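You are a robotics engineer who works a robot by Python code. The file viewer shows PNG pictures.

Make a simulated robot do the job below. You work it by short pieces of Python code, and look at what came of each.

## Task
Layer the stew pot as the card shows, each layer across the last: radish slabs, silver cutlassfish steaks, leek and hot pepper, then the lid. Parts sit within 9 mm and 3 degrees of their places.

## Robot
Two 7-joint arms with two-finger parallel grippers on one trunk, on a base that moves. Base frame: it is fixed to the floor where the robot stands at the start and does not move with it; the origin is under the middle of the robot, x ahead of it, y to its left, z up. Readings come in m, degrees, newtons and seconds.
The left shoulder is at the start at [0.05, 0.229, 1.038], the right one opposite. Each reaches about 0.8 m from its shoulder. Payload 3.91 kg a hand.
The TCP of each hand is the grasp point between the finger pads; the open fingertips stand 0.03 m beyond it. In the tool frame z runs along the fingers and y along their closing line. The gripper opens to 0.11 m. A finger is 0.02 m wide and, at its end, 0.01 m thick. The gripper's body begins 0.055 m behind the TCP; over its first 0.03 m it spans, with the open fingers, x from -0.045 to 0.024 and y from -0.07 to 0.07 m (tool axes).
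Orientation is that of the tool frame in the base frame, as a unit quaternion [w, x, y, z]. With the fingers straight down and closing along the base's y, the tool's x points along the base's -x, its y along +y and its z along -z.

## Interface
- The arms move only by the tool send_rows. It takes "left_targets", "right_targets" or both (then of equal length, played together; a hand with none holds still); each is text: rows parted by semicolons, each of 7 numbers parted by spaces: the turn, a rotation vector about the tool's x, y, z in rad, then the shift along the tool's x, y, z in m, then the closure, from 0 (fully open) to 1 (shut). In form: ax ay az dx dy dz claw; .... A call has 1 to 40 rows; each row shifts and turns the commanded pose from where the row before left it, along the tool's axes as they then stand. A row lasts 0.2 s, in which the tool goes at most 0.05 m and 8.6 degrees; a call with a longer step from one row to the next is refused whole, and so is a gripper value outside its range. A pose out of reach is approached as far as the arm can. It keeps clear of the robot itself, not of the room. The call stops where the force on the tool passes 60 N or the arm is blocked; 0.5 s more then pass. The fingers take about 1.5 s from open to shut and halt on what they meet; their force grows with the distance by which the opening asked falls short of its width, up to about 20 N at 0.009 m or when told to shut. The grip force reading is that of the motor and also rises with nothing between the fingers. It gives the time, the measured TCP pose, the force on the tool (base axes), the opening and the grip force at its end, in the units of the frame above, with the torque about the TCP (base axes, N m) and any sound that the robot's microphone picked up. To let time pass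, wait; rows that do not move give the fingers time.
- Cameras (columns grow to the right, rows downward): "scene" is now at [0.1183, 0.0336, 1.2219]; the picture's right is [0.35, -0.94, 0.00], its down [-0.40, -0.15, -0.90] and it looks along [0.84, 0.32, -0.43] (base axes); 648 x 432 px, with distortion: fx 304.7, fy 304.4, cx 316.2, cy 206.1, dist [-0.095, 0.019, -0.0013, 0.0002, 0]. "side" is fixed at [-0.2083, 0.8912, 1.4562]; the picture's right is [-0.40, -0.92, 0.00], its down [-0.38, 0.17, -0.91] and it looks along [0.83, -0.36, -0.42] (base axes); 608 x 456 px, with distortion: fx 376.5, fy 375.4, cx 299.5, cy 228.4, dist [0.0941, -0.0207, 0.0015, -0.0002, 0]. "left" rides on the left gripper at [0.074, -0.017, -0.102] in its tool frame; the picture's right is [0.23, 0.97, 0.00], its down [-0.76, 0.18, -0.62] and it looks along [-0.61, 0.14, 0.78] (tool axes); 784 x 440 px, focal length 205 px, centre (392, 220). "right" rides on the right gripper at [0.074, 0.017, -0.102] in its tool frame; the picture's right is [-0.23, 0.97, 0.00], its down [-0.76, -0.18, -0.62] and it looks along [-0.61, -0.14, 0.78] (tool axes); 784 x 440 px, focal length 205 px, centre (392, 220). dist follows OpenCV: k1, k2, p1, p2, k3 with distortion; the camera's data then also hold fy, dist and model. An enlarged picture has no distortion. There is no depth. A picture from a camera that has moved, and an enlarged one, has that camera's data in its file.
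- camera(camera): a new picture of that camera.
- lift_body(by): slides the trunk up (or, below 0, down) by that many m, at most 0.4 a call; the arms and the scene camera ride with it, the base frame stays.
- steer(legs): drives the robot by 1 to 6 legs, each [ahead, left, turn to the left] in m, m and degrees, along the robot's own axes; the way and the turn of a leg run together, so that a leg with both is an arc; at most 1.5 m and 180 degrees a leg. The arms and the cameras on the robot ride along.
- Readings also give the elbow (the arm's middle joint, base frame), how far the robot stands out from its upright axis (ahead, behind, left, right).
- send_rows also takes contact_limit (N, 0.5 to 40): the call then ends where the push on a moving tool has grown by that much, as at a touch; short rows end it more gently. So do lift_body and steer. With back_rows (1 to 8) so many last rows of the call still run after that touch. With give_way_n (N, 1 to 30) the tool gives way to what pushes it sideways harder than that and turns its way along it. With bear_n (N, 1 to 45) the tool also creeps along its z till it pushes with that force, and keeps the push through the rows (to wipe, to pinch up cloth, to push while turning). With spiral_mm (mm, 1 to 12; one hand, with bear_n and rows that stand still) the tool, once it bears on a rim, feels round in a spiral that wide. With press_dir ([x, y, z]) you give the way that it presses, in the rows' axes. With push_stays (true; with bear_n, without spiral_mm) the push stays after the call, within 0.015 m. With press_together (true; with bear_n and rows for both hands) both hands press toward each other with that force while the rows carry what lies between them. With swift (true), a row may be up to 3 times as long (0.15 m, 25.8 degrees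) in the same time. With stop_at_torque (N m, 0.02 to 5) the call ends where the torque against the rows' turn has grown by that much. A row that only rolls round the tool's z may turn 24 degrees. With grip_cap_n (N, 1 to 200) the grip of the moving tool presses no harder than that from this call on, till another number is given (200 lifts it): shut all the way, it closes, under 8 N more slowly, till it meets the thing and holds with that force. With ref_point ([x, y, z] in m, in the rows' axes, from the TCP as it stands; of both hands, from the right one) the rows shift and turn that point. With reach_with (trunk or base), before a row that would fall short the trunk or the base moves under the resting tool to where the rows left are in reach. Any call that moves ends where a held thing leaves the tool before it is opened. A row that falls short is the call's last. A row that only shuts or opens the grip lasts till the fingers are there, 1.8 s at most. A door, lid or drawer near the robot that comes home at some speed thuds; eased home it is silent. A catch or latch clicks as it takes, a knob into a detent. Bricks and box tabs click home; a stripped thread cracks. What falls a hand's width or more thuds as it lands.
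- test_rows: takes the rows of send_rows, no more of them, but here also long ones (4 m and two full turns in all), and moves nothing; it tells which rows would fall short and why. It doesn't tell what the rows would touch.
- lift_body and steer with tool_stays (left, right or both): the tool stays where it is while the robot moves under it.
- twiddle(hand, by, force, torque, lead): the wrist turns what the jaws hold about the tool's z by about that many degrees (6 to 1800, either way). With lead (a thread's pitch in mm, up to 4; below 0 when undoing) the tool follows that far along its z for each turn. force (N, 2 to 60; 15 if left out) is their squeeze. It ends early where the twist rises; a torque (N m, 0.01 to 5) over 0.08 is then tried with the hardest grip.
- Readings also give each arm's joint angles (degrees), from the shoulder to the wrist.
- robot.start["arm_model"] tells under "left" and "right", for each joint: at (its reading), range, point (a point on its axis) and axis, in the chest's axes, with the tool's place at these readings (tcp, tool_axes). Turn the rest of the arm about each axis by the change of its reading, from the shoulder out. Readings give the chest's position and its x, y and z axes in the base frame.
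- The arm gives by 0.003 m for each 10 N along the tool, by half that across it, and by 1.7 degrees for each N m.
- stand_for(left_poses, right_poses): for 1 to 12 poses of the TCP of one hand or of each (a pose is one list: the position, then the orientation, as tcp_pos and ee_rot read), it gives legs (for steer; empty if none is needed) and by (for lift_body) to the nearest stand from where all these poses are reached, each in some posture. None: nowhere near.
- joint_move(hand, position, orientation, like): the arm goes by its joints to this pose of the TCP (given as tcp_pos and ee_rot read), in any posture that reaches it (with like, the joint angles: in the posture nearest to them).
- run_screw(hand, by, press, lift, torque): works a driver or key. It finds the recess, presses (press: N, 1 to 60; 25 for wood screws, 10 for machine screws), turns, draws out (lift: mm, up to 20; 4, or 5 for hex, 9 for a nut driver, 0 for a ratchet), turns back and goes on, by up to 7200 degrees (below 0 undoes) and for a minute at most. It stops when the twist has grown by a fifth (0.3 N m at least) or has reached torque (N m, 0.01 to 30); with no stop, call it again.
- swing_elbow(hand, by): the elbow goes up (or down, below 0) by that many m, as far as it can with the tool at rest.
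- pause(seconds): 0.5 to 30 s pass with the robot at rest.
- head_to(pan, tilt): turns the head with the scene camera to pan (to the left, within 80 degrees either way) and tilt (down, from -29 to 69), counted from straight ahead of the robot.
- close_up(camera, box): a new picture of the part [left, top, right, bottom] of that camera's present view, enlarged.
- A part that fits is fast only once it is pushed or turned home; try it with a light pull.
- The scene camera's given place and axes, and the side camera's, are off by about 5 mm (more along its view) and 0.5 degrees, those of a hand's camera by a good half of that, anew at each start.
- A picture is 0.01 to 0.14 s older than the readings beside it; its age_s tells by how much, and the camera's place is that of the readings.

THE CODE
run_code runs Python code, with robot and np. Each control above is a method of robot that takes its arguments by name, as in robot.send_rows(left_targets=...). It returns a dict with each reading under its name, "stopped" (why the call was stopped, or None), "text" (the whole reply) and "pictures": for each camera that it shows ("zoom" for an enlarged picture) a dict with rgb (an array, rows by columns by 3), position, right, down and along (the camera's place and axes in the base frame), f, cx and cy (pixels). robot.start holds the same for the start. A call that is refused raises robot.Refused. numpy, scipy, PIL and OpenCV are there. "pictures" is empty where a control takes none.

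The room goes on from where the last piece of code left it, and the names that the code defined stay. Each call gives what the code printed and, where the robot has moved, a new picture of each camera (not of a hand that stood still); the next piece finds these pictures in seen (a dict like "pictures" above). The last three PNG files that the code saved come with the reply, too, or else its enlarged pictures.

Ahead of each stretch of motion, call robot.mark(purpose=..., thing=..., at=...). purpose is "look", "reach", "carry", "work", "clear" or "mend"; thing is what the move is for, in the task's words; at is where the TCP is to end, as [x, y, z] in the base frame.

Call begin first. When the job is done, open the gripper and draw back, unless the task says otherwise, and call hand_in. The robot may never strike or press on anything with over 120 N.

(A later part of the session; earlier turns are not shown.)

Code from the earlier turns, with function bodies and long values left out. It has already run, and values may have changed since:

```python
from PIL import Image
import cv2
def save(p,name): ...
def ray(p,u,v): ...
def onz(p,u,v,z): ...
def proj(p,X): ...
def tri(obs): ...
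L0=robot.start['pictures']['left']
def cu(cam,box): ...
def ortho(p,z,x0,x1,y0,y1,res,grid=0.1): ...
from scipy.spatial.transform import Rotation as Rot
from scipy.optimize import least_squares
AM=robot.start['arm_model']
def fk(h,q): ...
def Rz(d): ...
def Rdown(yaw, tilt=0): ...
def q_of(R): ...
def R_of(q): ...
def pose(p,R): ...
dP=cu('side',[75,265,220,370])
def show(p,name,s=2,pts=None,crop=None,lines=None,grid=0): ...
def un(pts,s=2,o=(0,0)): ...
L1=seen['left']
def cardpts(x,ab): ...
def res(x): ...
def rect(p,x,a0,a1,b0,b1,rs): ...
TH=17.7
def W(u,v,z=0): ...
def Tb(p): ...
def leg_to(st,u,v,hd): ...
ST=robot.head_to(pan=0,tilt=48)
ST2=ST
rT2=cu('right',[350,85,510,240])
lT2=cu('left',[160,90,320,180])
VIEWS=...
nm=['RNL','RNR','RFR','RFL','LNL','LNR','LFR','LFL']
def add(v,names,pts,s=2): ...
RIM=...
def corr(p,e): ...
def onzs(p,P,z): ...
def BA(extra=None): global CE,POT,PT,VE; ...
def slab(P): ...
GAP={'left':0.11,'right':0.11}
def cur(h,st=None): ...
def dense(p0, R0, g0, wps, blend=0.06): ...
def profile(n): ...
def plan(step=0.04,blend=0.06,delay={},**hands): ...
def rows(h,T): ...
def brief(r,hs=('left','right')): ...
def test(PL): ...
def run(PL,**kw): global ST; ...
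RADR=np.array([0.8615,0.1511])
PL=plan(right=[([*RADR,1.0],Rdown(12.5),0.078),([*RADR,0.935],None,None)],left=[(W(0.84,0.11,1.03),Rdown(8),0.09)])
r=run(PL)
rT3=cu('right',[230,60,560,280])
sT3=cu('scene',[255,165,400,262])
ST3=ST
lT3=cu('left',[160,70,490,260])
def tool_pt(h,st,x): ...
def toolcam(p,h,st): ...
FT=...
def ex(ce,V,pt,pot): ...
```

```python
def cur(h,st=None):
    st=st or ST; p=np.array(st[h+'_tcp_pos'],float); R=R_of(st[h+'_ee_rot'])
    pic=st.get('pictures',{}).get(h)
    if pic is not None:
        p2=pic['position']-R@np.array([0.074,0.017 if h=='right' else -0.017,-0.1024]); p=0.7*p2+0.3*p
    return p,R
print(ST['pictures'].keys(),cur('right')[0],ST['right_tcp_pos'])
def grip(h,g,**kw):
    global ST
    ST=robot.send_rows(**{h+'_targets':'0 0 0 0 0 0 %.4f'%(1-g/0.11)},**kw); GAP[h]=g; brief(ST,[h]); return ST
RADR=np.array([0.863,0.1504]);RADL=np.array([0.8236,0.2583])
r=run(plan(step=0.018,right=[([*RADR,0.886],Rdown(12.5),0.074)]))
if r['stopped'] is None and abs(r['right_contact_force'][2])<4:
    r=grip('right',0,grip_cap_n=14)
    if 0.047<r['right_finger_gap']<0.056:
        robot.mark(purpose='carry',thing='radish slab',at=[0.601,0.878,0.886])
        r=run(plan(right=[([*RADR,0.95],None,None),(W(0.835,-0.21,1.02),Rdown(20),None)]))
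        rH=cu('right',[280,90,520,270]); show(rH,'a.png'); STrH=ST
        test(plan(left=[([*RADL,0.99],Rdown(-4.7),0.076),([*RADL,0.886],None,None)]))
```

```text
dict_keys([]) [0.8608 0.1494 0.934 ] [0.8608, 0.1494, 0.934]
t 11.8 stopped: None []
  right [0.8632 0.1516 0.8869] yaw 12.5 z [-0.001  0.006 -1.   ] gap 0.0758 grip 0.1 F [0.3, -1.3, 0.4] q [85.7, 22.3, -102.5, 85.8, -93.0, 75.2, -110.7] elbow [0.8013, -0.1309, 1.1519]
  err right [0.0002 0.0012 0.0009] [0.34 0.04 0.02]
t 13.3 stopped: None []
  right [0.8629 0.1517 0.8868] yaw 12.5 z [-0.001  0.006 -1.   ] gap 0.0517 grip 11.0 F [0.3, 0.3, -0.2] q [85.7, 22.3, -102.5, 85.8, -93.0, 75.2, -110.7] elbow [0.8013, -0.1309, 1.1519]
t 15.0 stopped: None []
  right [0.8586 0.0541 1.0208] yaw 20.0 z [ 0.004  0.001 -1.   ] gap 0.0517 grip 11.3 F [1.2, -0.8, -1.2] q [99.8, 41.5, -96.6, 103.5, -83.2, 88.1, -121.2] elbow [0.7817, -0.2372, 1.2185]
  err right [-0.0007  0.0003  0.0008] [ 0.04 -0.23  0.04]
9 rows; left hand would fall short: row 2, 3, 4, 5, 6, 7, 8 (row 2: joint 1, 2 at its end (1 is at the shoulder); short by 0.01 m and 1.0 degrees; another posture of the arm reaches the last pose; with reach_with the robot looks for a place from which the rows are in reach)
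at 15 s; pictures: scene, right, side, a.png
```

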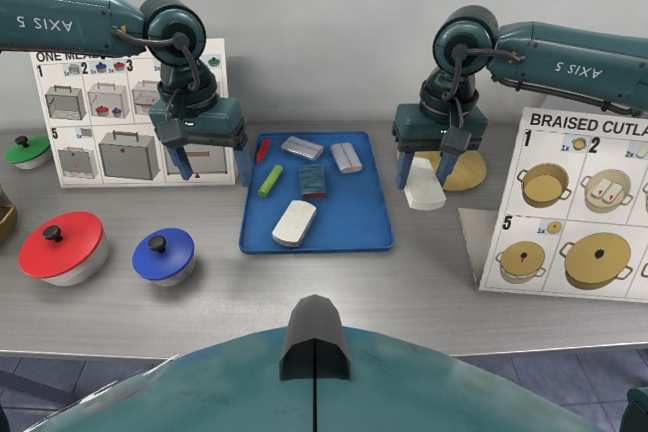

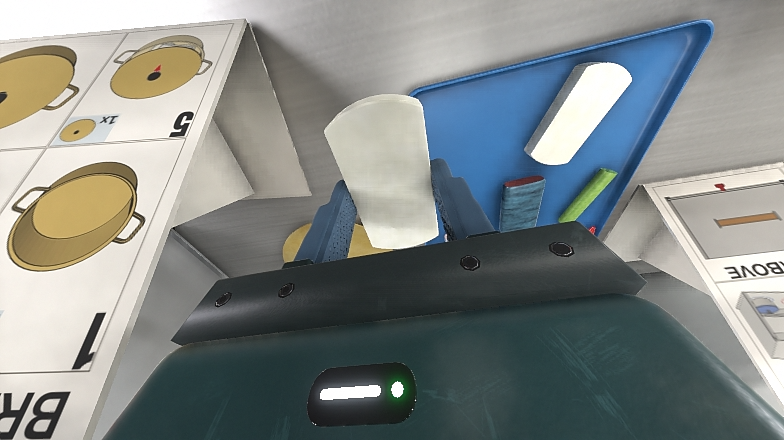

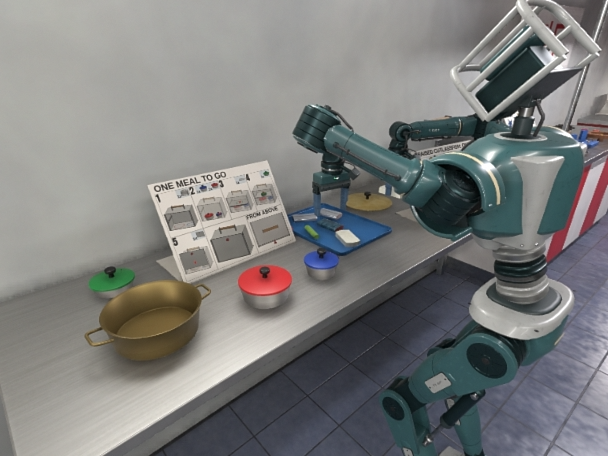

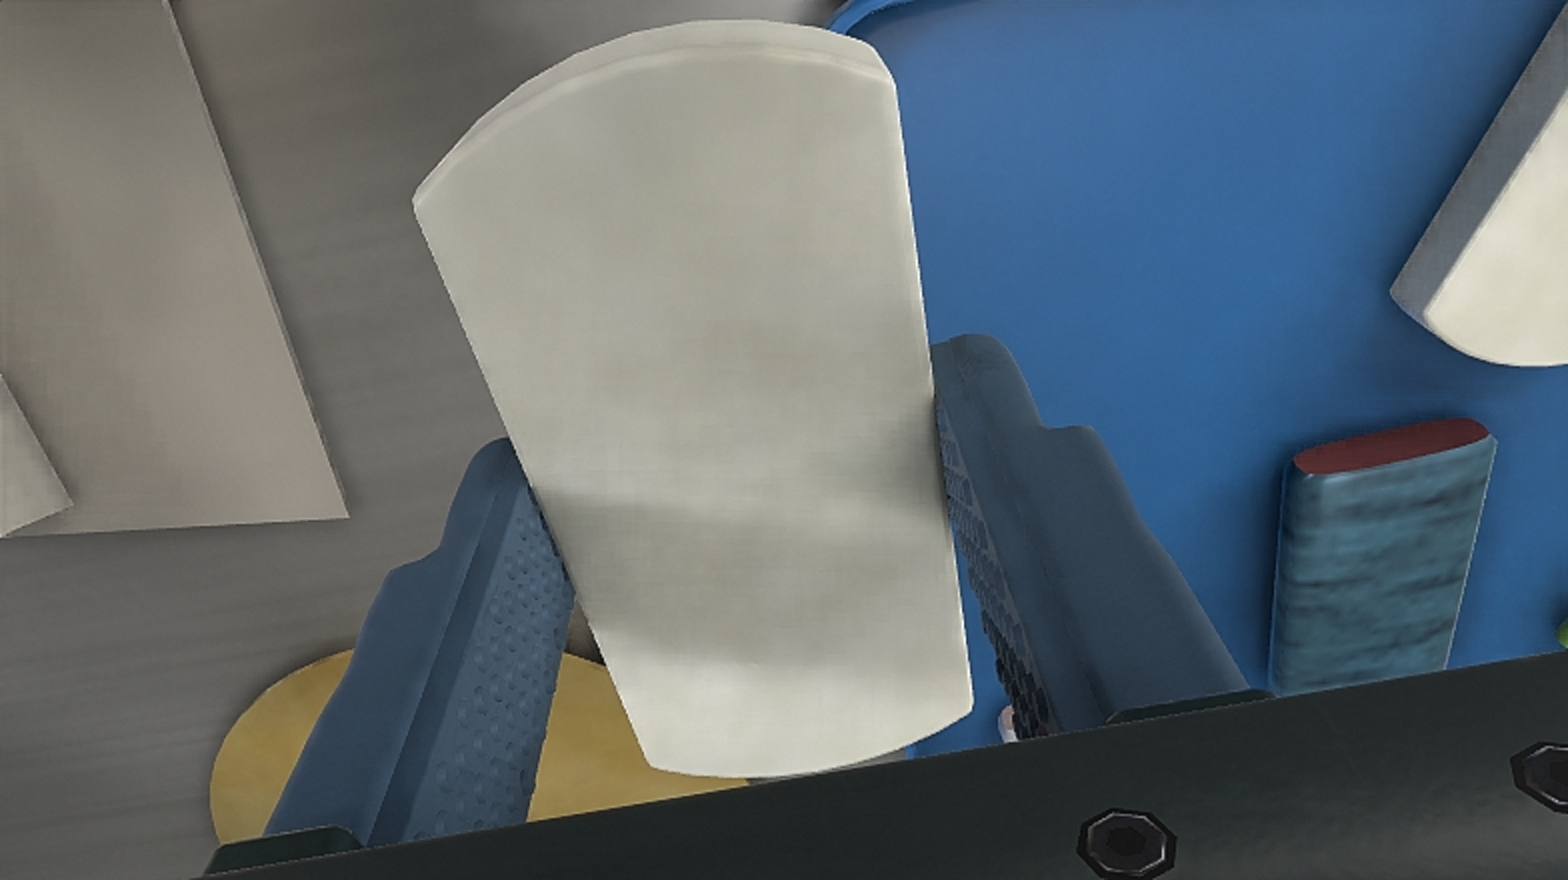

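```python
def fit_inhand(pic,h,st,uv,hl=0.044,hw=0.02645):
    c=corr(toolcam(pic,h,st),CE[h]); M=np.array([(hl,hw,0),(hl,-hw,0),(-hl,-hw,0),(-hl,hw,0)])
    s=least_squares(lambda x:(proj(c,x[:3]+M@Rot.from_rotvec(x[3:]).as_matrix().T)-uv).ravel(),[0,0,.018,0,0,0])
    print('top centre in tool',s.x[:3],'rot',np.degrees(s.x[3:]),'rms',s.fun.std()); return s.x
fit_inhand(rH,'right',STrH,un([(894,84),(415,210),(650,766),(973,708)]))
def chest(st=None):
    st=st or ST; return np.array(st['chest position']),np.array(st['chest axes']).T
def ik(h,p,R,q0,ez=None,ch=None):
    c,C=ch or chest(); pl=C.T@(np.array(p)-c); Rl=C.T@R; lo,hi=np.array(AM[h]['range']).T
    def f(q):
        a,B,pts=fk(h,q); return np.r_[(a-pl)*100,Rot.from_matrix(B.T@Rl).as_rotvec()*20,(q-q0)*0.0003,0 if ez is None else (pts[3][2]-ez)*1]
    s=least_squares(f,np.clip(q0,lo+1,hi-1),bounds=(lo,hi)); return s.x,np.linalg.norm(s.fun[:6])/100
q0=np.array(ST['left_joint angles']);c,C=chest()
for tgt in [[*RADL,1.03],W(0.78,0.05,1.05),W(0.72,0.2,1.05)]:
  for ez in [-0.05,0.05,0.15,0.22]:
    for seed in [[100,30,-100,95,-80,85,-120],[100,30,-100,95,100,-85,60]]:
        q,e=ik('left',tgt,Rdown(-4.7),np.array(seed,float),ez)
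        P=np.array([Tb(c+C@fk('left',q0+(q-q0)*s)[0]) for s in np.linspace(0,1,21)])
        d=(P[-1]-P[0]);d/=np.linalg.norm(d); dev=np.linalg.norm(np.cross(P-P[0],d),axis=1).max()
        print(ez,q.round(),'%.4f dev %.2f'%(e,dev),P.min(0).round(2),P.max(0).round(2))
```

```text
top centre in tool [-0.0017  0.      0.0199] rot [ 0.5814 -0.9647 -0.3726] rms 0.6298406752332303
-0.05 [  80.   15.  -68.   86. -102.  108. -135.] 0.0000 dev 0.11 [ 0.77 -0.    0.92] [0.87 0.47 1.1 ]
-0.05 [  80.   15.  -68.   86.   78. -108.   45.] 0.0000 dev 0.27 [ 0.84 -0.    0.97] [1.01 0.53 1.24]
0.05 [ 100.   18.  -96.   86.  -80.   88. -135.] 0.0000 dev 0.09 [ 0.79 -0.    0.95] [0.87 0.45 1.1 ]
0.05 [100.  18. -96.  86. 100. -88.  45.] 0.0000 dev 0.24 [ 0.84 -0.    1.  ] [1.02 0.48 1.21]
0.15 [ 121.   11. -125.   86.  -55.   67. -144.] 0.0000 dev 0.08 [ 0.8  -0.02  0.96] [0.86 0.42 1.09]
0.15 [ 121.   11. -125.   86.  125.  -67.   36.] 0.0000 dev 0.21 [ 0.84 -0.03  1.01] [1.03 0.43 1.19]
0.22 [ 134.   -3. -147.   86.  -27.   55. -160.] 0.0000 dev 0.08 [ 0.8  -0.07  0.97] [0.86 0.4  1.08]
0.22 [ 134.   -3. -147.   86.  153.  -55.   20.] 0.0000 dev 0.19 [ 0.84 -0.08  0.99] [1.02 0.4  1.17]
-0.05 [  78.   29.  -65.  111.  -93.  112. -123.] 0.0000 dev 0.27 [0.75 0.05 0.98] [0.85 0.41 1.09]
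-0.05 [  78.   29.  -65.  111.   87. -112.   57.] 0.0000 dev 0.30 [0.78 0.05 1.02] [0.96 0.45 1.25]
0.05 [ 101.   33.  -91.  111.  -80.   92. -124.] 0.0000 dev 0.26 [0.77 0.05 1.  ] [0.85 0.41 1.1 ]
0.05 [101.  33. -91. 111. 100. -92.  56.] 0.0000 dev 0.29 [0.78 0.05 1.03] [0.97 0.41 1.24]
0.15 [ 124.   28. -117.  111.  -65.   72. -131.] 0.0000 dev 0.25 [0.78 0.04 1.01] [0.85 0.4  1.1 ]
0.15 [ 124.   28. -117.  111.  115.  -72.   50.] 0.0000 dev 0.27 [0.78 0.02 1.03] [0.97 0.37 1.22]
0.22 [ 139.   18. -136.  111.  -48.   57. -141.] 0.0000 dev 0.23 [ 0.76 -0.    1.02] [0.85 0.38 1.1 ]
0.22 [ 139.   18. -136.  111.  132.  -57.   39.] 0.0000 dev 0.25 [ 0.78 -0.03  1.03] [0.96 0.34 1.2 ]
-0.05 [  69.   61.  -53.  130.  -85.  111. -135.] 0.0000 dev 0.17 [0.71 0.11 1.03] [0.84 0.38 1.1 ]
-0.05 [  69.   61.  -53.  130.   95. -111.   45.] 0.0000 dev 0.33 [0.72 0.11 1.03] [0.92 0.4  1.27]
0.05 [ 111.   65. -100.  130.  -77.   92. -138.] 0.0000 dev 0.18 [0.72 0.11 1.03] [0.85 0.4  1.11]
0.05 [ 111.   65. -100.  130.  103.  -92.   42.] 0.0000 dev 0.32 [0.72 0.11 1.03] [0.89 0.39 1.26]
0.15 [ 146.   55. -141.  130.  -68.   72. -144.] 0.0000 dev 0.19 [0.72 0.11 1.02] [0.85 0.4  1.11]
0.15 [ 146.   55. -141.  130.  112.  -72.   36.] 0.0000 dev 0.28 [0.72 0.11 1.03] [0.91 0.36 1.23]
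0.22 [ 151.   51. -147.  130.  -65.   67. -146.] 0.0000 dev 0.19 [0.72 0.11 1.02] [0.85 0.4  1.11]
0.22 [ 151.   51. -147.  130.  115.  -67.   34.] 0.0000 dev 0.27 [0.72 0.11 1.03] [0.91 0.34 1.22]
at 15 s; pictures: none, as the robot has not moved
```

```python
robot.mark(purpose='reach',thing='radish slab',at=[*RADL,0.886])
tgt=[*RADL,1.05]
q,e=ik('left',tgt,Rdown(-4.7),np.array([100,30,-100,95,-80,85,-120.]),0.12);print(q)
try:
    r=robot.joint_move(hand='left',position=[float(a) for a in tgt],orientation=q_of(Rdown(-4.7)),like=[float(a) for a in q]); ST=r; brief(r)
except robot.Refused as ex_: print('refused',ex_)
```

```text
[ 114.3672   15.1683 -112.4843   85.3903  -64.7138   77.523  -139.3599]
refused it found no way there; nothing moved
at 15 s; pictures: scene, side
```

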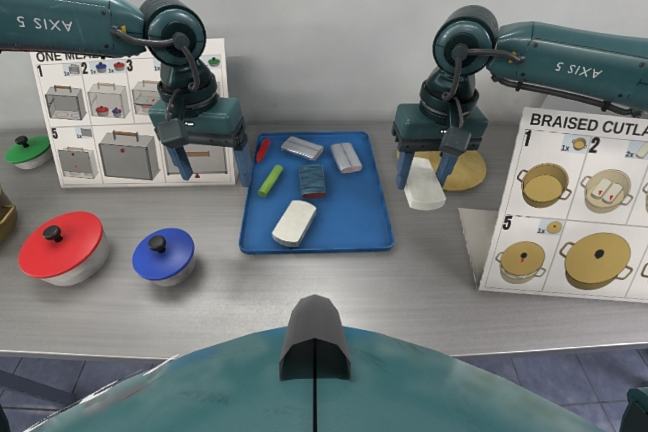

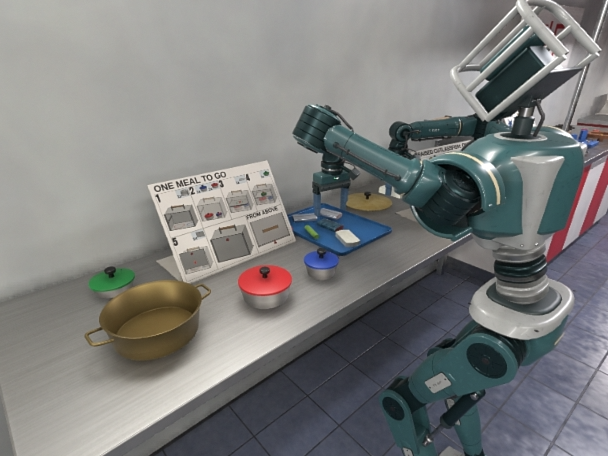

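```python
cands=[]
for u in [0.70,0.74,0.78,0.82]:
  for v in [0.18,0.21,0.24,0.27]:
    for z in [1.03,1.07]:
      for ez in [0.0,0.1,0.17]:
        q,e=ik('left',W(u,v,z),Rdown(0),np.array([100,30,-100,95,-80,85,-120.]),ez)
        P=np.array([Tb(c+C@fk('left',q0+(q-q0)*s)[0]) for s in np.linspace(0,1,21)])
        d=P[-1]-P[0]; t=np.clip((P-P[0])@d/(d@d),0,1); dev=np.linalg.norm(P-P[0]-t[:,None]*d,axis=1).max()
        cands.append((round(float(np.hypot(u-.86,v)),3),u,v,z,ez,round(float(dev),3),round(float(P[:,2].min()),3),P.max(0).round(2),q.round()))
for k in sorted([k for k in cands if k[5]<0.19],key=lambda k:k[0])[:24]: print(k)
```

```text
(0.253, 0.78, 0.24, 1.07, 0.0, 0.189, 1.029, array([0.85, 0.42, 1.12]), array([  88.,   64.,  -72.,  115.,  -83.,  105., -145.]))
(0.253, 0.78, 0.24, 1.07, 0.17, 0.187, 1.013, array([0.85, 0.43, 1.11]), array([ 148.,   51., -147.,  115.,  -62.,   72., -155.]))
(0.264, 0.7, 0.21, 1.07, 0.0, 0.176, 1.029, array([0.84, 0.38, 1.11]), array([  88.,   68.,  -69.,  133.,  -77.,  105., -131.]))
(0.268, 0.74, 0.24, 1.03, 0.0, 0.183, 1.017, array([0.85, 0.41, 1.11]), array([  89.,   71.,  -80.,  126.,  -85.,   97., -142.]))
(0.268, 0.74, 0.24, 1.07, 0.0, 0.169, 1.029, array([0.85, 0.41, 1.12]), array([  88.,   69.,  -71.,  124.,  -81.,  105., -141.]))
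(0.268, 0.74, 0.24, 1.07, 0.1, 0.188, 1.029, array([0.85, 0.43, 1.13]), array([ 138.,   66., -128.,  124.,  -71.,   86., -146.]))
(0.268, 0.74, 0.24, 1.07, 0.17, 0.182, 1.027, array([0.85, 0.42, 1.12]), array([ 153.,   58., -147.,  124.,  -65.,   76., -150.]))
(0.273, 0.82, 0.27, 1.07, 0.17, 0.185, 0.995, array([0.85, 0.44, 1.11]), array([ 144.,   50., -147.,  105.,  -61.,   74., -164.]))
(0.282, 0.78, 0.27, 1.03, 0.0, 0.182, 1.013, array([0.85, 0.44, 1.12]), array([  89.,   70.,  -81.,  116.,  -87.,   97., -151.]))
(0.282, 0.78, 0.27, 1.03, 0.1, 0.189, 0.993, array([0.85, 0.45, 1.12]), array([ 135.,   63., -136.,  116.,  -75.,   78., -154.]))
(0.282, 0.78, 0.27, 1.03, 0.17, 0.182, 0.986, array([0.85, 0.44, 1.11]), array([ 143.,   58., -147.,  116.,  -70.,   72., -156.]))
(0.282, 0.78, 0.27, 1.07, 0.0, 0.171, 1.029, array([0.85, 0.43, 1.13]), array([  88.,   68.,  -72.,  114.,  -84.,  105., -151.]))
(0.282, 0.78, 0.27, 1.07, 0.1, 0.182, 1.022, array([0.85, 0.45, 1.13]), array([ 136.,   64., -129.,  114.,  -72.,   86., -155.]))
(0.282, 0.78, 0.27, 1.07, 0.17, 0.172, 1.011, array([0.85, 0.44, 1.12]), array([ 149.,   57., -147.,  114.,  -65.,   77., -158.]))
(0.288, 0.7, 0.24, 1.03, 0.0, 0.173, 1.023, array([0.84, 0.4 , 1.11]), array([  89.,   76.,  -79.,  134.,  -83.,   97., -139.]))
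(0.288, 0.7, 0.24, 1.07, 0.0, 0.155, 1.029, array([0.84, 0.39, 1.12]), array([  88.,   74.,  -69.,  132.,  -77.,  104., -138.]))
(0.288, 0.7, 0.24, 1.07, 0.1, 0.185, 1.029, array([0.85, 0.42, 1.13]), array([ 149.,   69., -136.,  132.,  -70.,   86., -143.]))
(0.288, 0.7, 0.24, 1.07, 0.17, 0.184, 1.029, array([0.85, 0.42, 1.13]), array([ 157.,   65., -147.,  132.,  -67.,   81., -145.]))
(0.295, 0.74, 0.27, 1.03, 0.0, 0.166, 1.02, array([0.85, 0.42, 1.12]), array([  89.,   75.,  -81.,  124.,  -85.,   97., -148.]))
(0.295, 0.74, 0.27, 1.03, 0.1, 0.182, 1.0, array([0.85, 0.44, 1.12]), array([ 145.,   67., -145.,  124.,  -75.,   78., -151.]))
(0.295, 0.74, 0.27, 1.03, 0.17, 0.181, 0.999, array([0.85, 0.44, 1.12]), array([ 147.,   66., -147.,  124.,  -75.,   77., -152.]))
(0.295, 0.74, 0.27, 1.07, 0.0, 0.15, 1.029, array([0.85, 0.42, 1.13]), array([  88.,   74.,  -71.,  123.,  -81.,  105., -147.]))
(0.295, 0.74, 0.27, 1.07, 0.1, 0.172, 1.029, array([0.85, 0.44, 1.13]), array([ 146.,   68., -138.,  123.,  -71.,   86., -152.]))
(0.295, 0.74, 0.27, 1.07, 0.17, 0.169, 1.026, array([0.85, 0.44, 1.13]), array([ 153.,   65., -147.,  123.,  -69.,   81., -154.]))
at 15 s; pictures: none, as the robot has not moved
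```

```python
for u,v,z in [(0.74,0.22,1.07),(0.74,0.24,1.07),(0.74,0.27,1.07)]:
    tgt=W(u,v,z)
    q,e=ik('left',tgt,Rdown(0),np.array([100,30,-100,95,-80,85,-120.]),0.0)
    try:
        r=robot.joint_move(hand='left',position=[float(a) for a in tgt],orientation=q_of(Rdown(0)),like=[float(a) for a in q]); ST=r; brief(r); break
    except robot.Refused as ex_: print('refused',ex_)
PL=plan(left=[([*RADL,0.99],Rdown(-4.7),0.076),([*RADL,0.886],None,0.074)]); test(PL)
```

```text
t 20.2 stopped: None []
  left [0.6388 0.4346 1.0696] yaw 0.1 z [-0.     0.002 -1.   ] gap 0.0889 grip 0.2 F [-0.4, 0.2, -0.5] q [87.4, 65.3, -69.9, 124.3, -80.8, 105.3, -137.3] elbow [0.414, 0.616, 1.1794]
  right [0.8585 0.0552 1.0198] yaw 19.9 z [ 0.004  0.001 -1.   ] gap 0.0517 grip 11.3 F [-0.2, -0.4, -0.5] q [99.7, 41.3, -96.5, 103.3, -83.1, 88.2, -121.2] elbow [0.779, -0.236, 1.22]
12 rows; every row is in reach
at 20 s; pictures: scene, left, side
```

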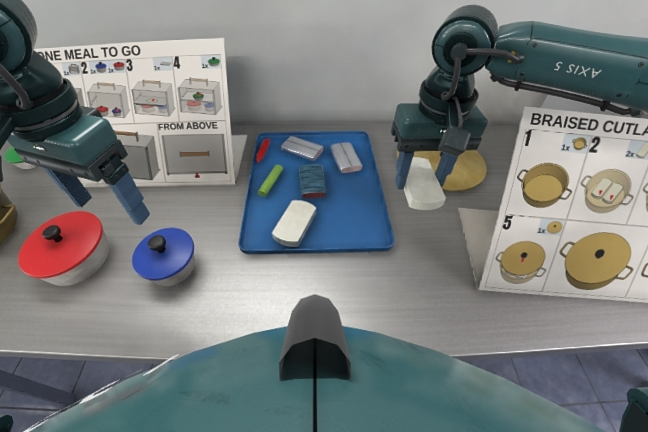

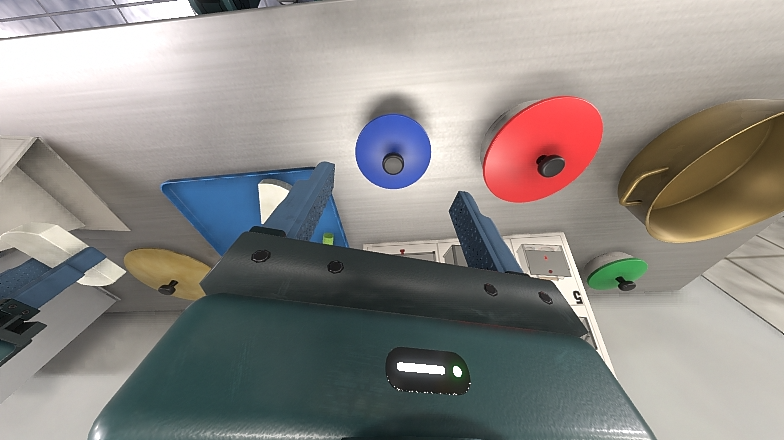

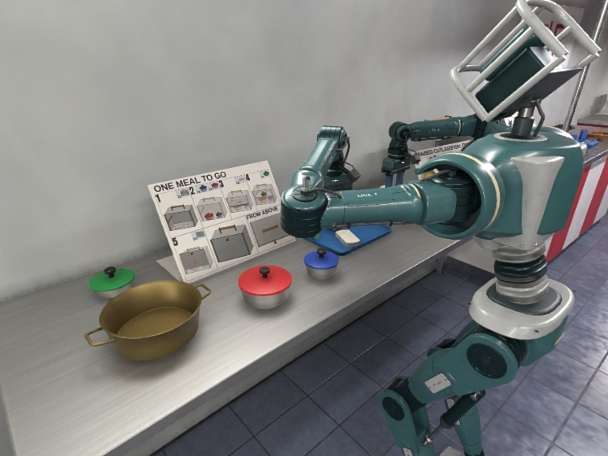

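```python
r=run(plan(step=0.035,left=[([*RADL,0.99],Rdown(-4.7),0.076),([*RADL,0.8865],None,0.074)]))
if r['stopped'] is None and abs(r['left_contact_force'][2])<4 and np.linalg.norm(cur('left')[0]-[*RADL,0.8865])<0.004:
    r=grip('left',0,grip_cap_n=14)
    if 0.047<r['left_finger_gap']<0.056:
        robot.mark(purpose='carry',thing='radish slab',at=[0.578,0.941,0.886])
        r=run(plan(left=[([*RADL,0.96],None,None),(W(0.835,0.11,1.03),Rdown(20),None)]))
        lH=cu('left',[280,90,520,270]); show(lH,'a.png'); STlH=ST
        print(ST['stands out'])
```

```text
t 23.5 stopped: None []
  left [0.8247 0.2571 0.8881] yaw -4.6 z [ 0.002 -0.004 -1.   ] gap 0.0762 grip 0.1 F [-0.1, -0.1, 0.2] q [75.3, 17.5, -87.5, 83.2, -103.7, 86.2, -136.3] elbow [0.6113, 0.4708, 1.0999]
  err left [ 0.0011 -0.0012  0.0016] [-0.23 -0.11  0.11]
t 25.0 stopped: None []
  left [0.8249 0.2574 0.8881] yaw -4.6 z [ 0.002 -0.004 -1.   ] gap 0.0517 grip 11.2 F [-0.4, 0.1, 0.3] q [75.3, 17.5, -87.5, 83.2, -103.7, 86.2, -136.3] elbow [0.6113, 0.4708, 1.0999]
t 27.0 stopped: None []
  left [0.7614 0.358  1.0307] yaw 19.7 z [ 0.001  0.004 -1.   ] gap 0.0517 grip 11.7 F [0.1, 0.2, -1.1] q [86.3, 38.8, -77.2, 103.0, -90.6, 100.9, -113.8] elbow [0.5435, 0.5568, 1.1644]
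  err left [-0.0006 -0.0007  0.0007] [ 0.25 -0.07 -0.3 ]
[0.5, 0.295, 0.473, 0.482]
at 27 s; pictures: scene, left, side, a.png
```

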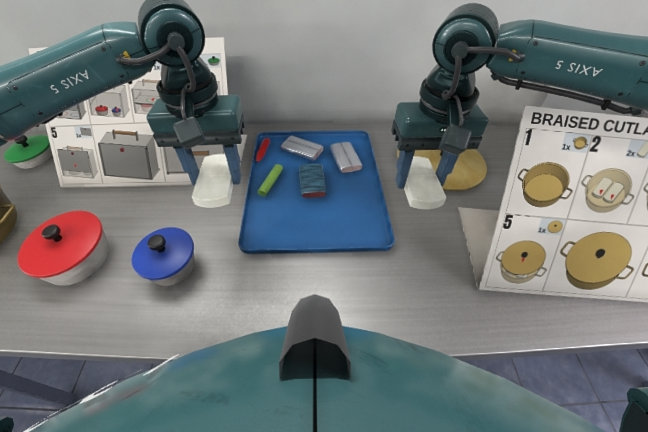

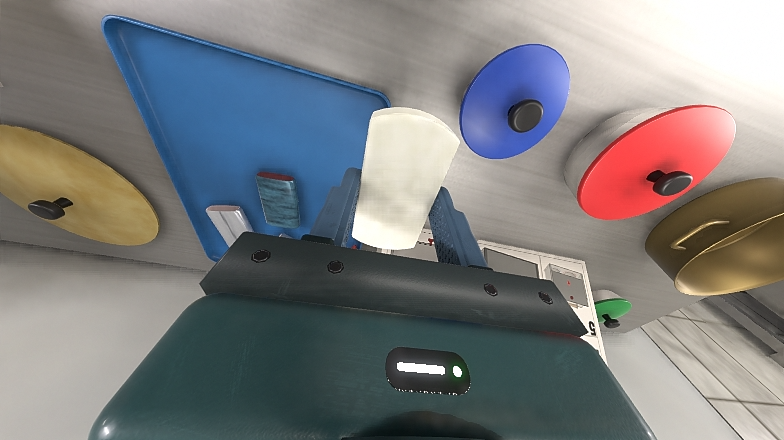

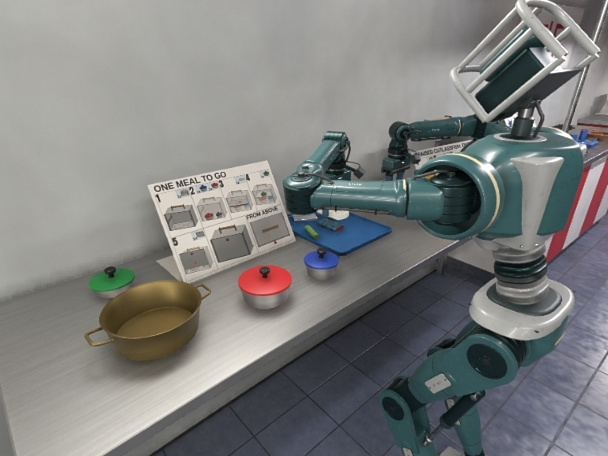

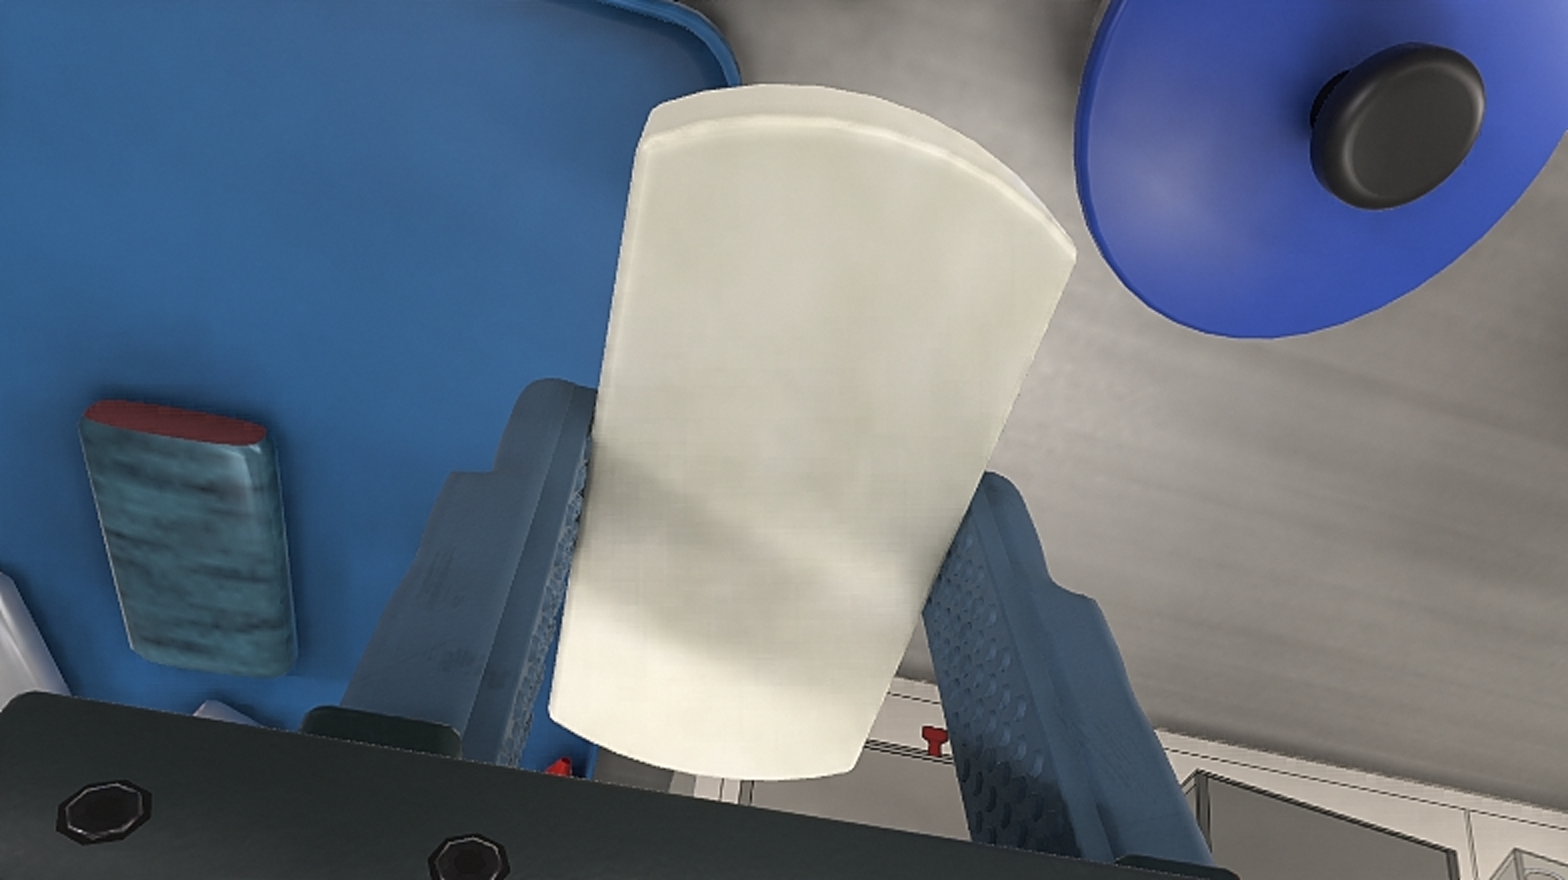

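```python
XL=fit_inhand(lH,'left',STlH,un([(1076,258),(639,148),(549,715),(853,770)]))
XR=fit_inhand(rH,'right',STrH,un([(894,84),(415,210),(650,766),(973,708)]))
robot.mark(purpose='carry',thing='radish slabs',at=[0.578,0.941,0.888])
lg=leg_to(ST,0.385,0.565,TH);print(lg)
ST=robot.steer(legs=[lg]);brief(ST);print(ST['robot x, y, heading'])
sP4=cu('scene',[140,165,340,298]); show(sP4,'a.png'); ST4=ST
```

```text
top centre in tool [-0.0001  0.0002  0.0212] rot [ 0.1167 -1.0773  0.3866] rms 0.6846074828927962
top centre in tool [-0.0017  0.      0.0199] rot [ 0.5814 -0.9647 -0.3726] rms 0.6298406752332303
[0.0027, 0.6058, 0.2]
t 32.6 stopped: None []
  left [0.5917 0.9214 1.0298] yaw 19.1 z [ 0.002  0.    -1.   ] gap 0.0517 grip 11.1 F [0.1, 0.2, -1.3] q [86.2, 38.8, -77.2, 103.0, -90.7, 100.8, -113.9] elbow [0.3771, 1.1251, 1.1601]
  right [0.6867 0.6182 1.0214] yaw 19.3 z [ 0.004 -0.001 -1.   ] gap 0.0517 grip 11.6 F [0.5, 0.0, -1.4] q [99.9, 41.4, -96.4, 103.3, -83.0, 88.4, -121.2] elbow [0.6057, 0.3292, 1.2201]
[0.2018, 0.6436, 17.0]
at 33 s; pictures: scene, right, left, side, a.png
```

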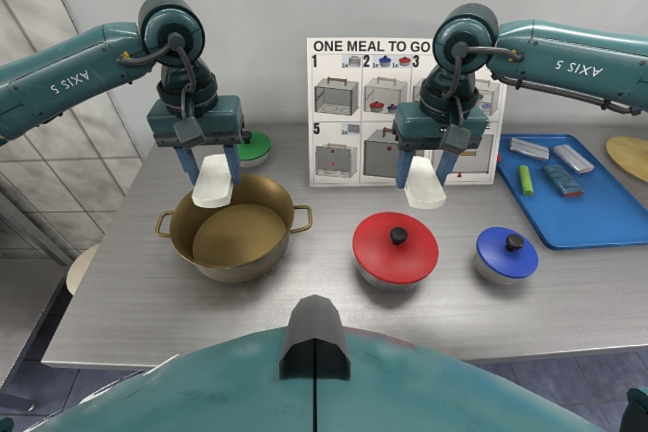

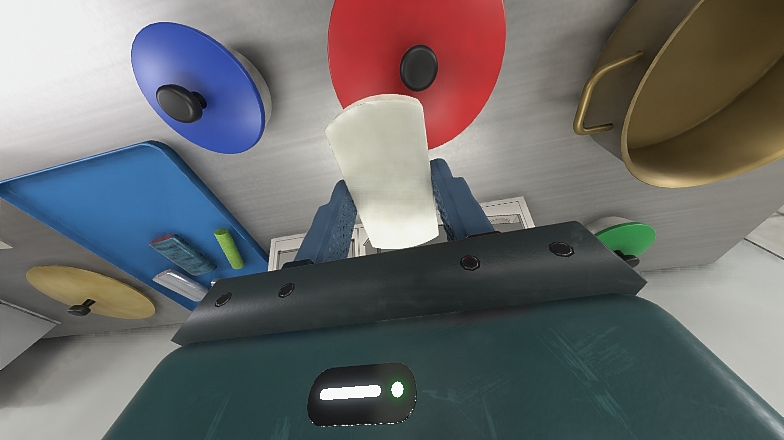

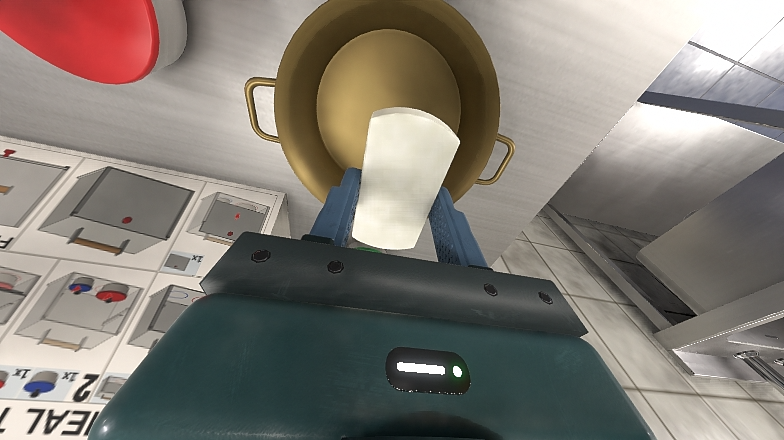

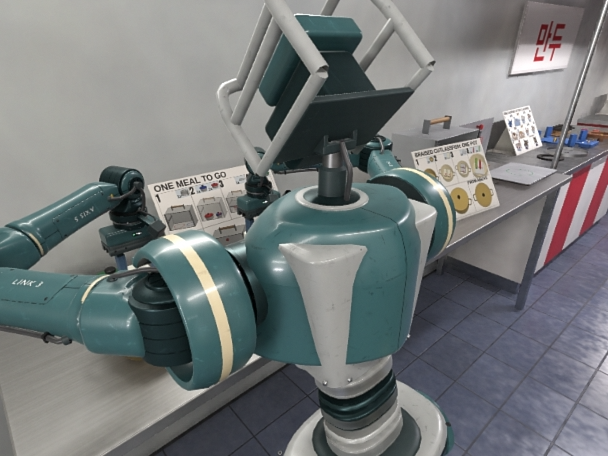

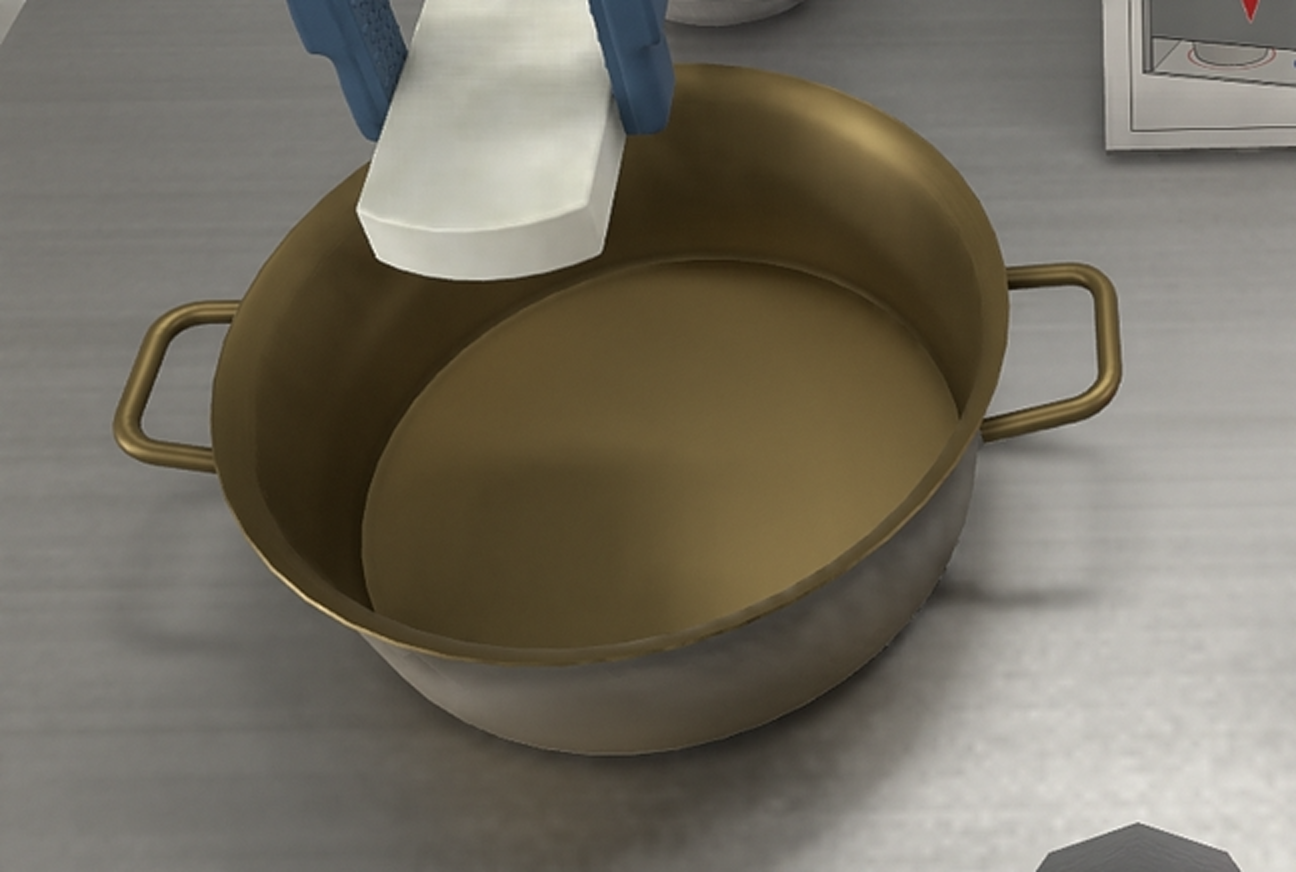

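```python
lP4=cu('left',[200,0,560,202])
def circ(c,r,z,n=100):
    a=np.linspace(0,2*np.pi,n); return np.c_[c[0]+r*np.cos(a),c[1]+r*np.sin(a),np.full(n,z)]
show(lP4,'a.png',lines=[proj(corr(lP4,CE['left']),circ(POT,POT[3],POT[2]))])
show(sP4,'b.png',lines=[proj(corr(sP4,CE['scene']),circ(POT,POT[3],POT[2]))])
def potview(p,cam,z,yaw,half=0.15,rs=0.0003,cen=None):
    cen=POT[:2] if cen is None else cen
    a=np.arange(half,-half-1e-9,-rs); Y,X=np.meshgrid(a,a)
    P=np.c_[X.ravel(),Y.ravel(),np.zeros(X.size)]@Rz(yaw).T+[cen[0],cen[1],z]
    uv=proj(corr(p,CE[cam]),P).astype(np.float32)
    return cv2.remap(p['rgb'],uv[:,0].reshape(X.shape),uv[:,1].reshape(X.shape),cv2.INTER_CUBIC)
ims=[]
for p,cam in [(lP4,'left'),(sP4,'scene'),(dP,'side')]:
    im=potview(p,cam,0.9095,20)[350:651].copy()
    for y in (50,150,250): cv2.line(im,(0,y),(1000,y),(255,0,0),1)
    ims.append(im)
Image.fromarray(np.vstack(ims)).save('c.png')
```

```text
at 33 s; pictures: a.png, b.png, c.png
```

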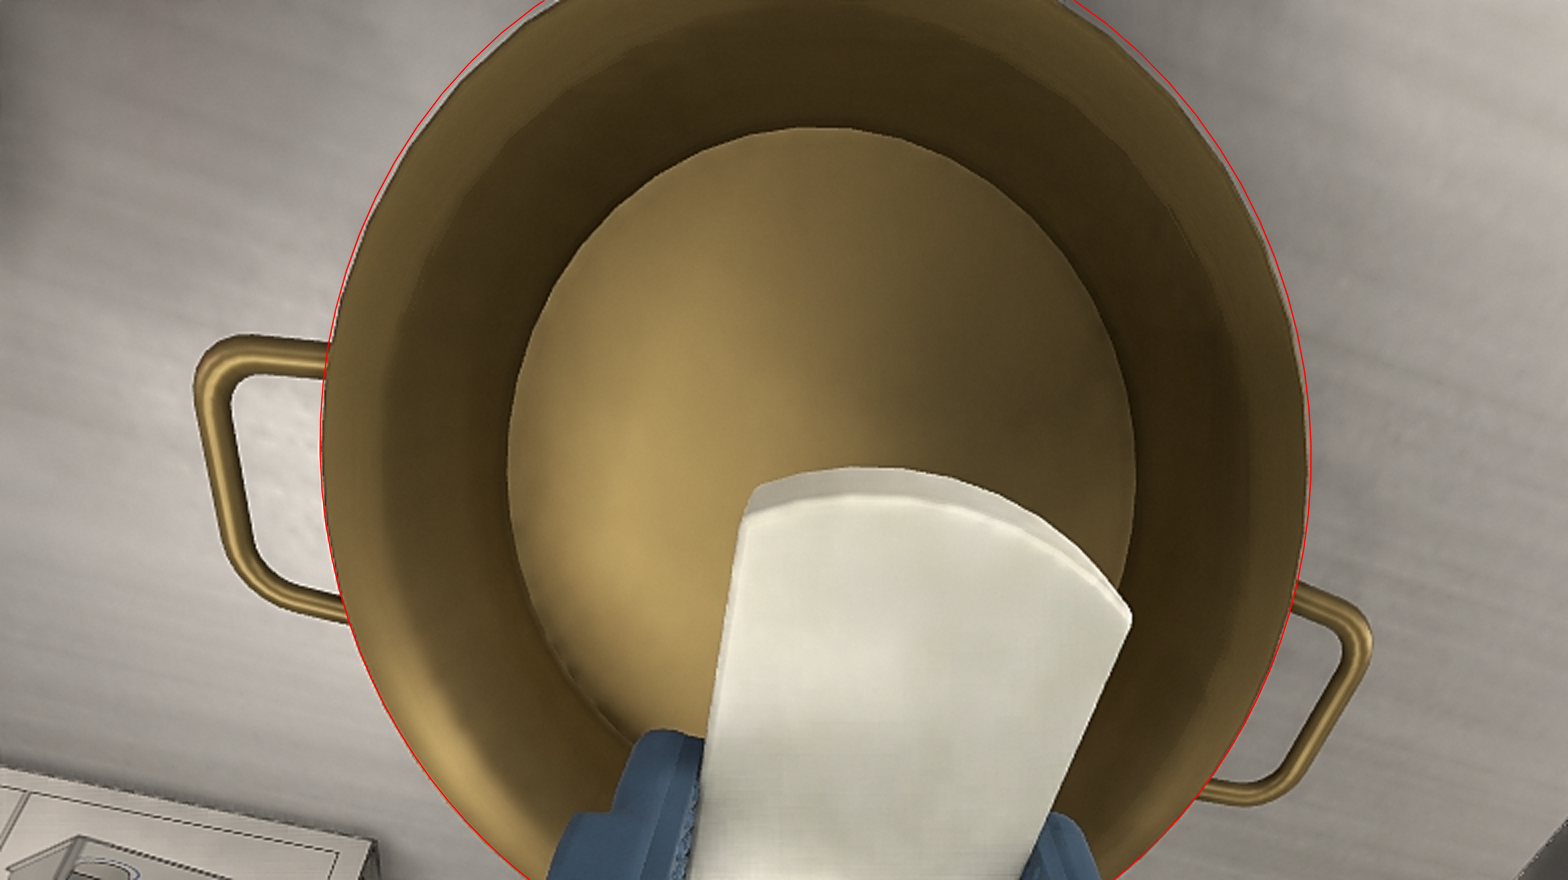

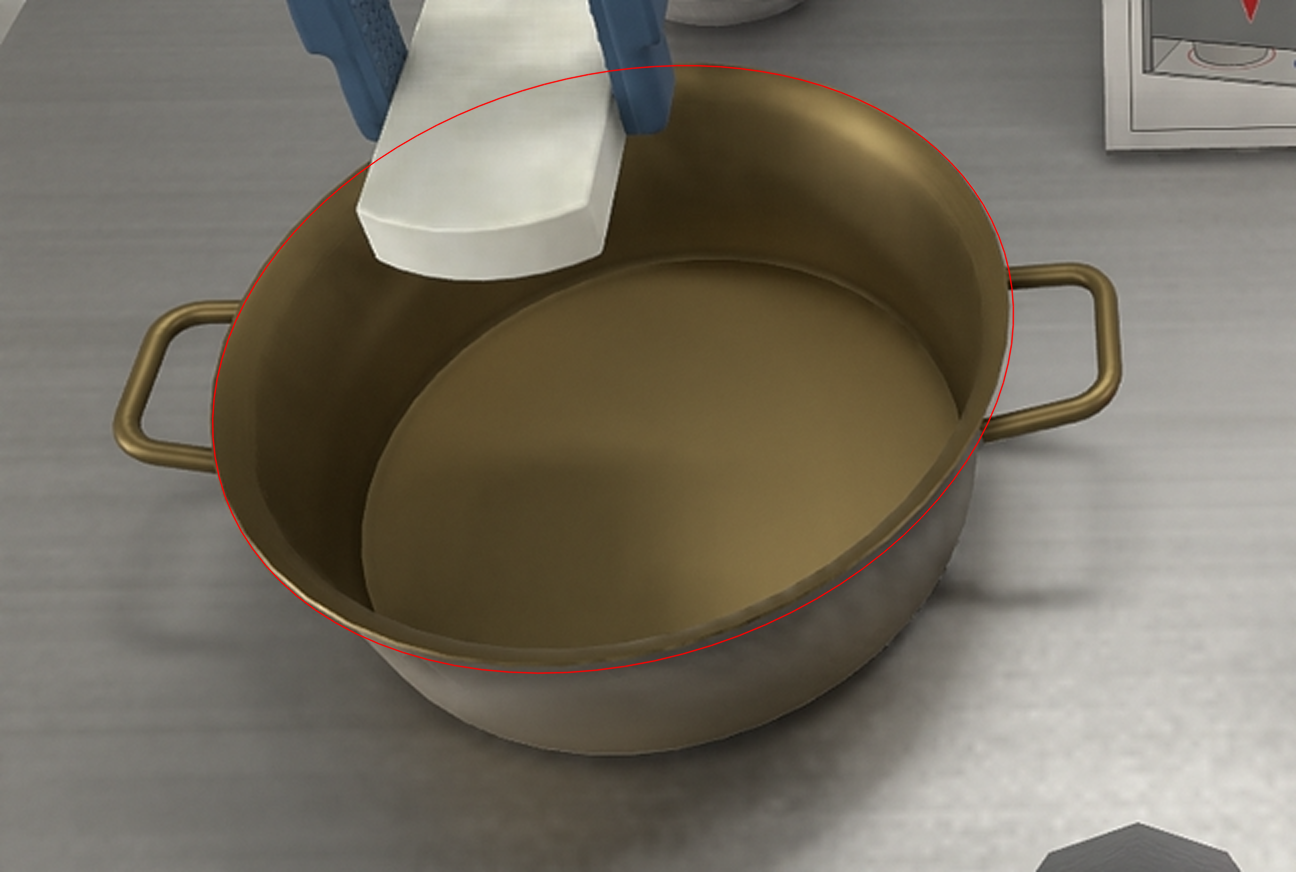

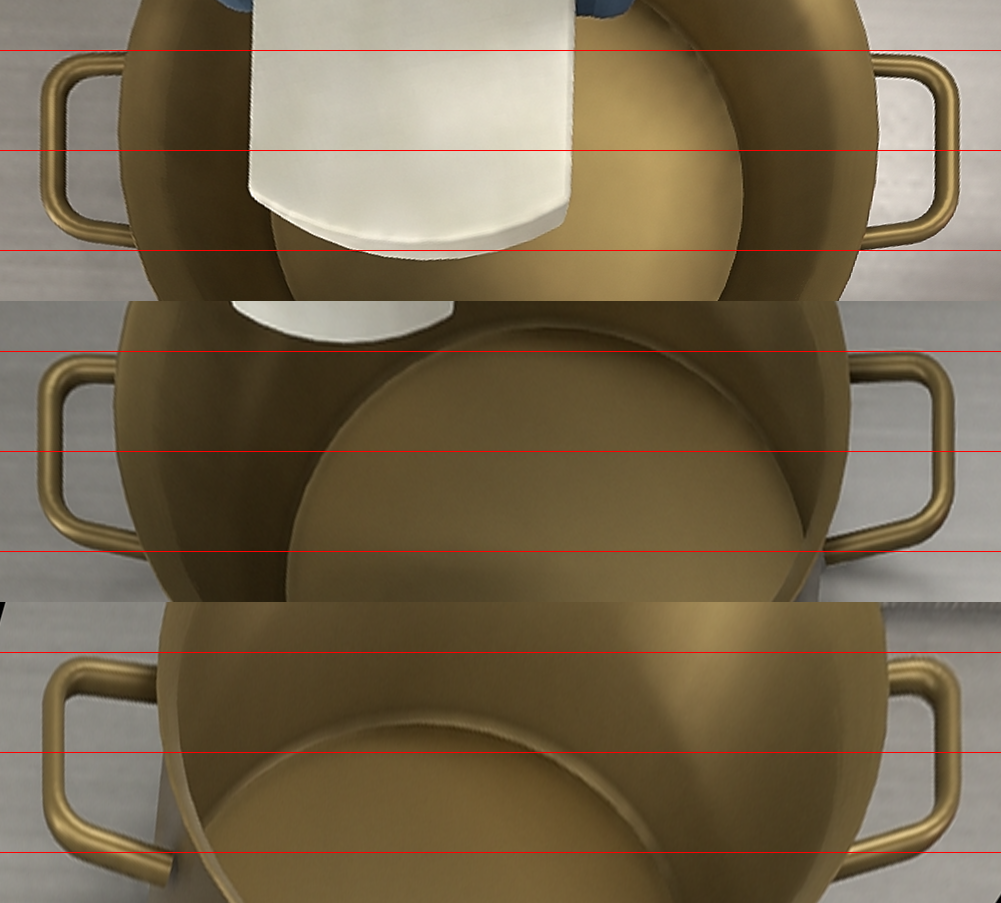

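```python
VIEWS['lP4']=(lP4,'left','l4');VIEWS['sP4']=(sP4,'scene','s4')
RIM['lP4']=un([(556,0),(465,83),(400,172),(351,279),(329,360),(324,450),(333,560),(365,670),(440,795),(1062,0),(1170,91),(1250,208),(1295,340),(1307,470),(1297,580),(1260,695),(1180,820)])
RIM['sP4']=un([(362,168),(290,231),(240,300),(211,405),(230,505),(290,587),(400,646),(540,665),(700,640),(830,581),(930,500),(990,405),(1008,310),(985,213),(920,135),(820,82),(710,64)])
BA(ex)
PY=20.0
def PW(a,b,z): return np.r_[POT[:2],0]+Rz(PY)@np.array([a,b,z],float)   # a: away, b: left
def touch(h,dz,lim=2.0,n=None):
    p,R=cur(h); n=n or int(round(dz/0.0013))
    return run({h:[(p-[0,0,dz*(i+1)/n],R,GAP[h]) for i in range(n)]},contact_limit=lim)
tL=PW(0,0.034,0.8925); print(tL)
robot.mark(purpose='carry',thing='radish slab',at=[float(a) for a in PW(0,0.034,0.888)])
r=run(plan(step=0.028,left=[(PW(0,0.034,0.97),Rdown(20.2),None),(tL,None,None)]))
if r['stopped'] is None and r['left_contact_force'][2]<1.5: r=touch('left',0.009)
```

```text
rms 0.5864441047358024 pot [0.5907 0.9106 0.9232 0.107 ] [0.0009 0.0008 0.001  0.0002] pt sd [0.0008 0.0006 0.001 ]
scene [0.0001 0.0028 0.0006] [-0.0184  0.1593  0.0068]
side [-0.0018 -0.0006  0.0042] [-0.1629 -0.0954 -0.0772]
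left [-0.0025 -0.001   0.0015] [ 0.0136 -0.2459 -0.1342]
right [0.0006 0.0022 0.0108] [-0.096   0.0047  0.0492]
[0.5791 0.9426 0.8925]
t 34.4 stopped: None []
  left [0.5787 0.9405 0.8932] yaw 20.3 z [-0.     0.002 -1.   ] gap 0.0517 grip 11.5 F [0.2, -0.1, -1.2] q [72.2, 42.9, -84.4, 103.5, -104.3, 86.7, -116.0] elbow [0.3498, 1.1349, 1.1053]
  err left [-0.0004 -0.0021  0.0007] [0.11 0.02 0.08]
t 36.2 stopped: stopped in row 6 (left hand): the force on the tool changed by as much as was asked; the commanded pose now lies on the row's line, as far along as the tool got []
  left [0.5781 0.9419 0.8876] yaw 20.3 z [ 0.002  0.002 -1.   ] gap 0.0517 grip 11.1 F [0.5, -0.6, 0.3] q [71.7, 43.1, -84.6, 103.2, -104.7, 86.1, -116.4] elbow [0.3483, 1.1353, 1.104]
  err left [-0.0006  0.0014  0.0034] [ 0.02 -0.11 -0.  ]
at 36 s; pictures: scene, left, side
```

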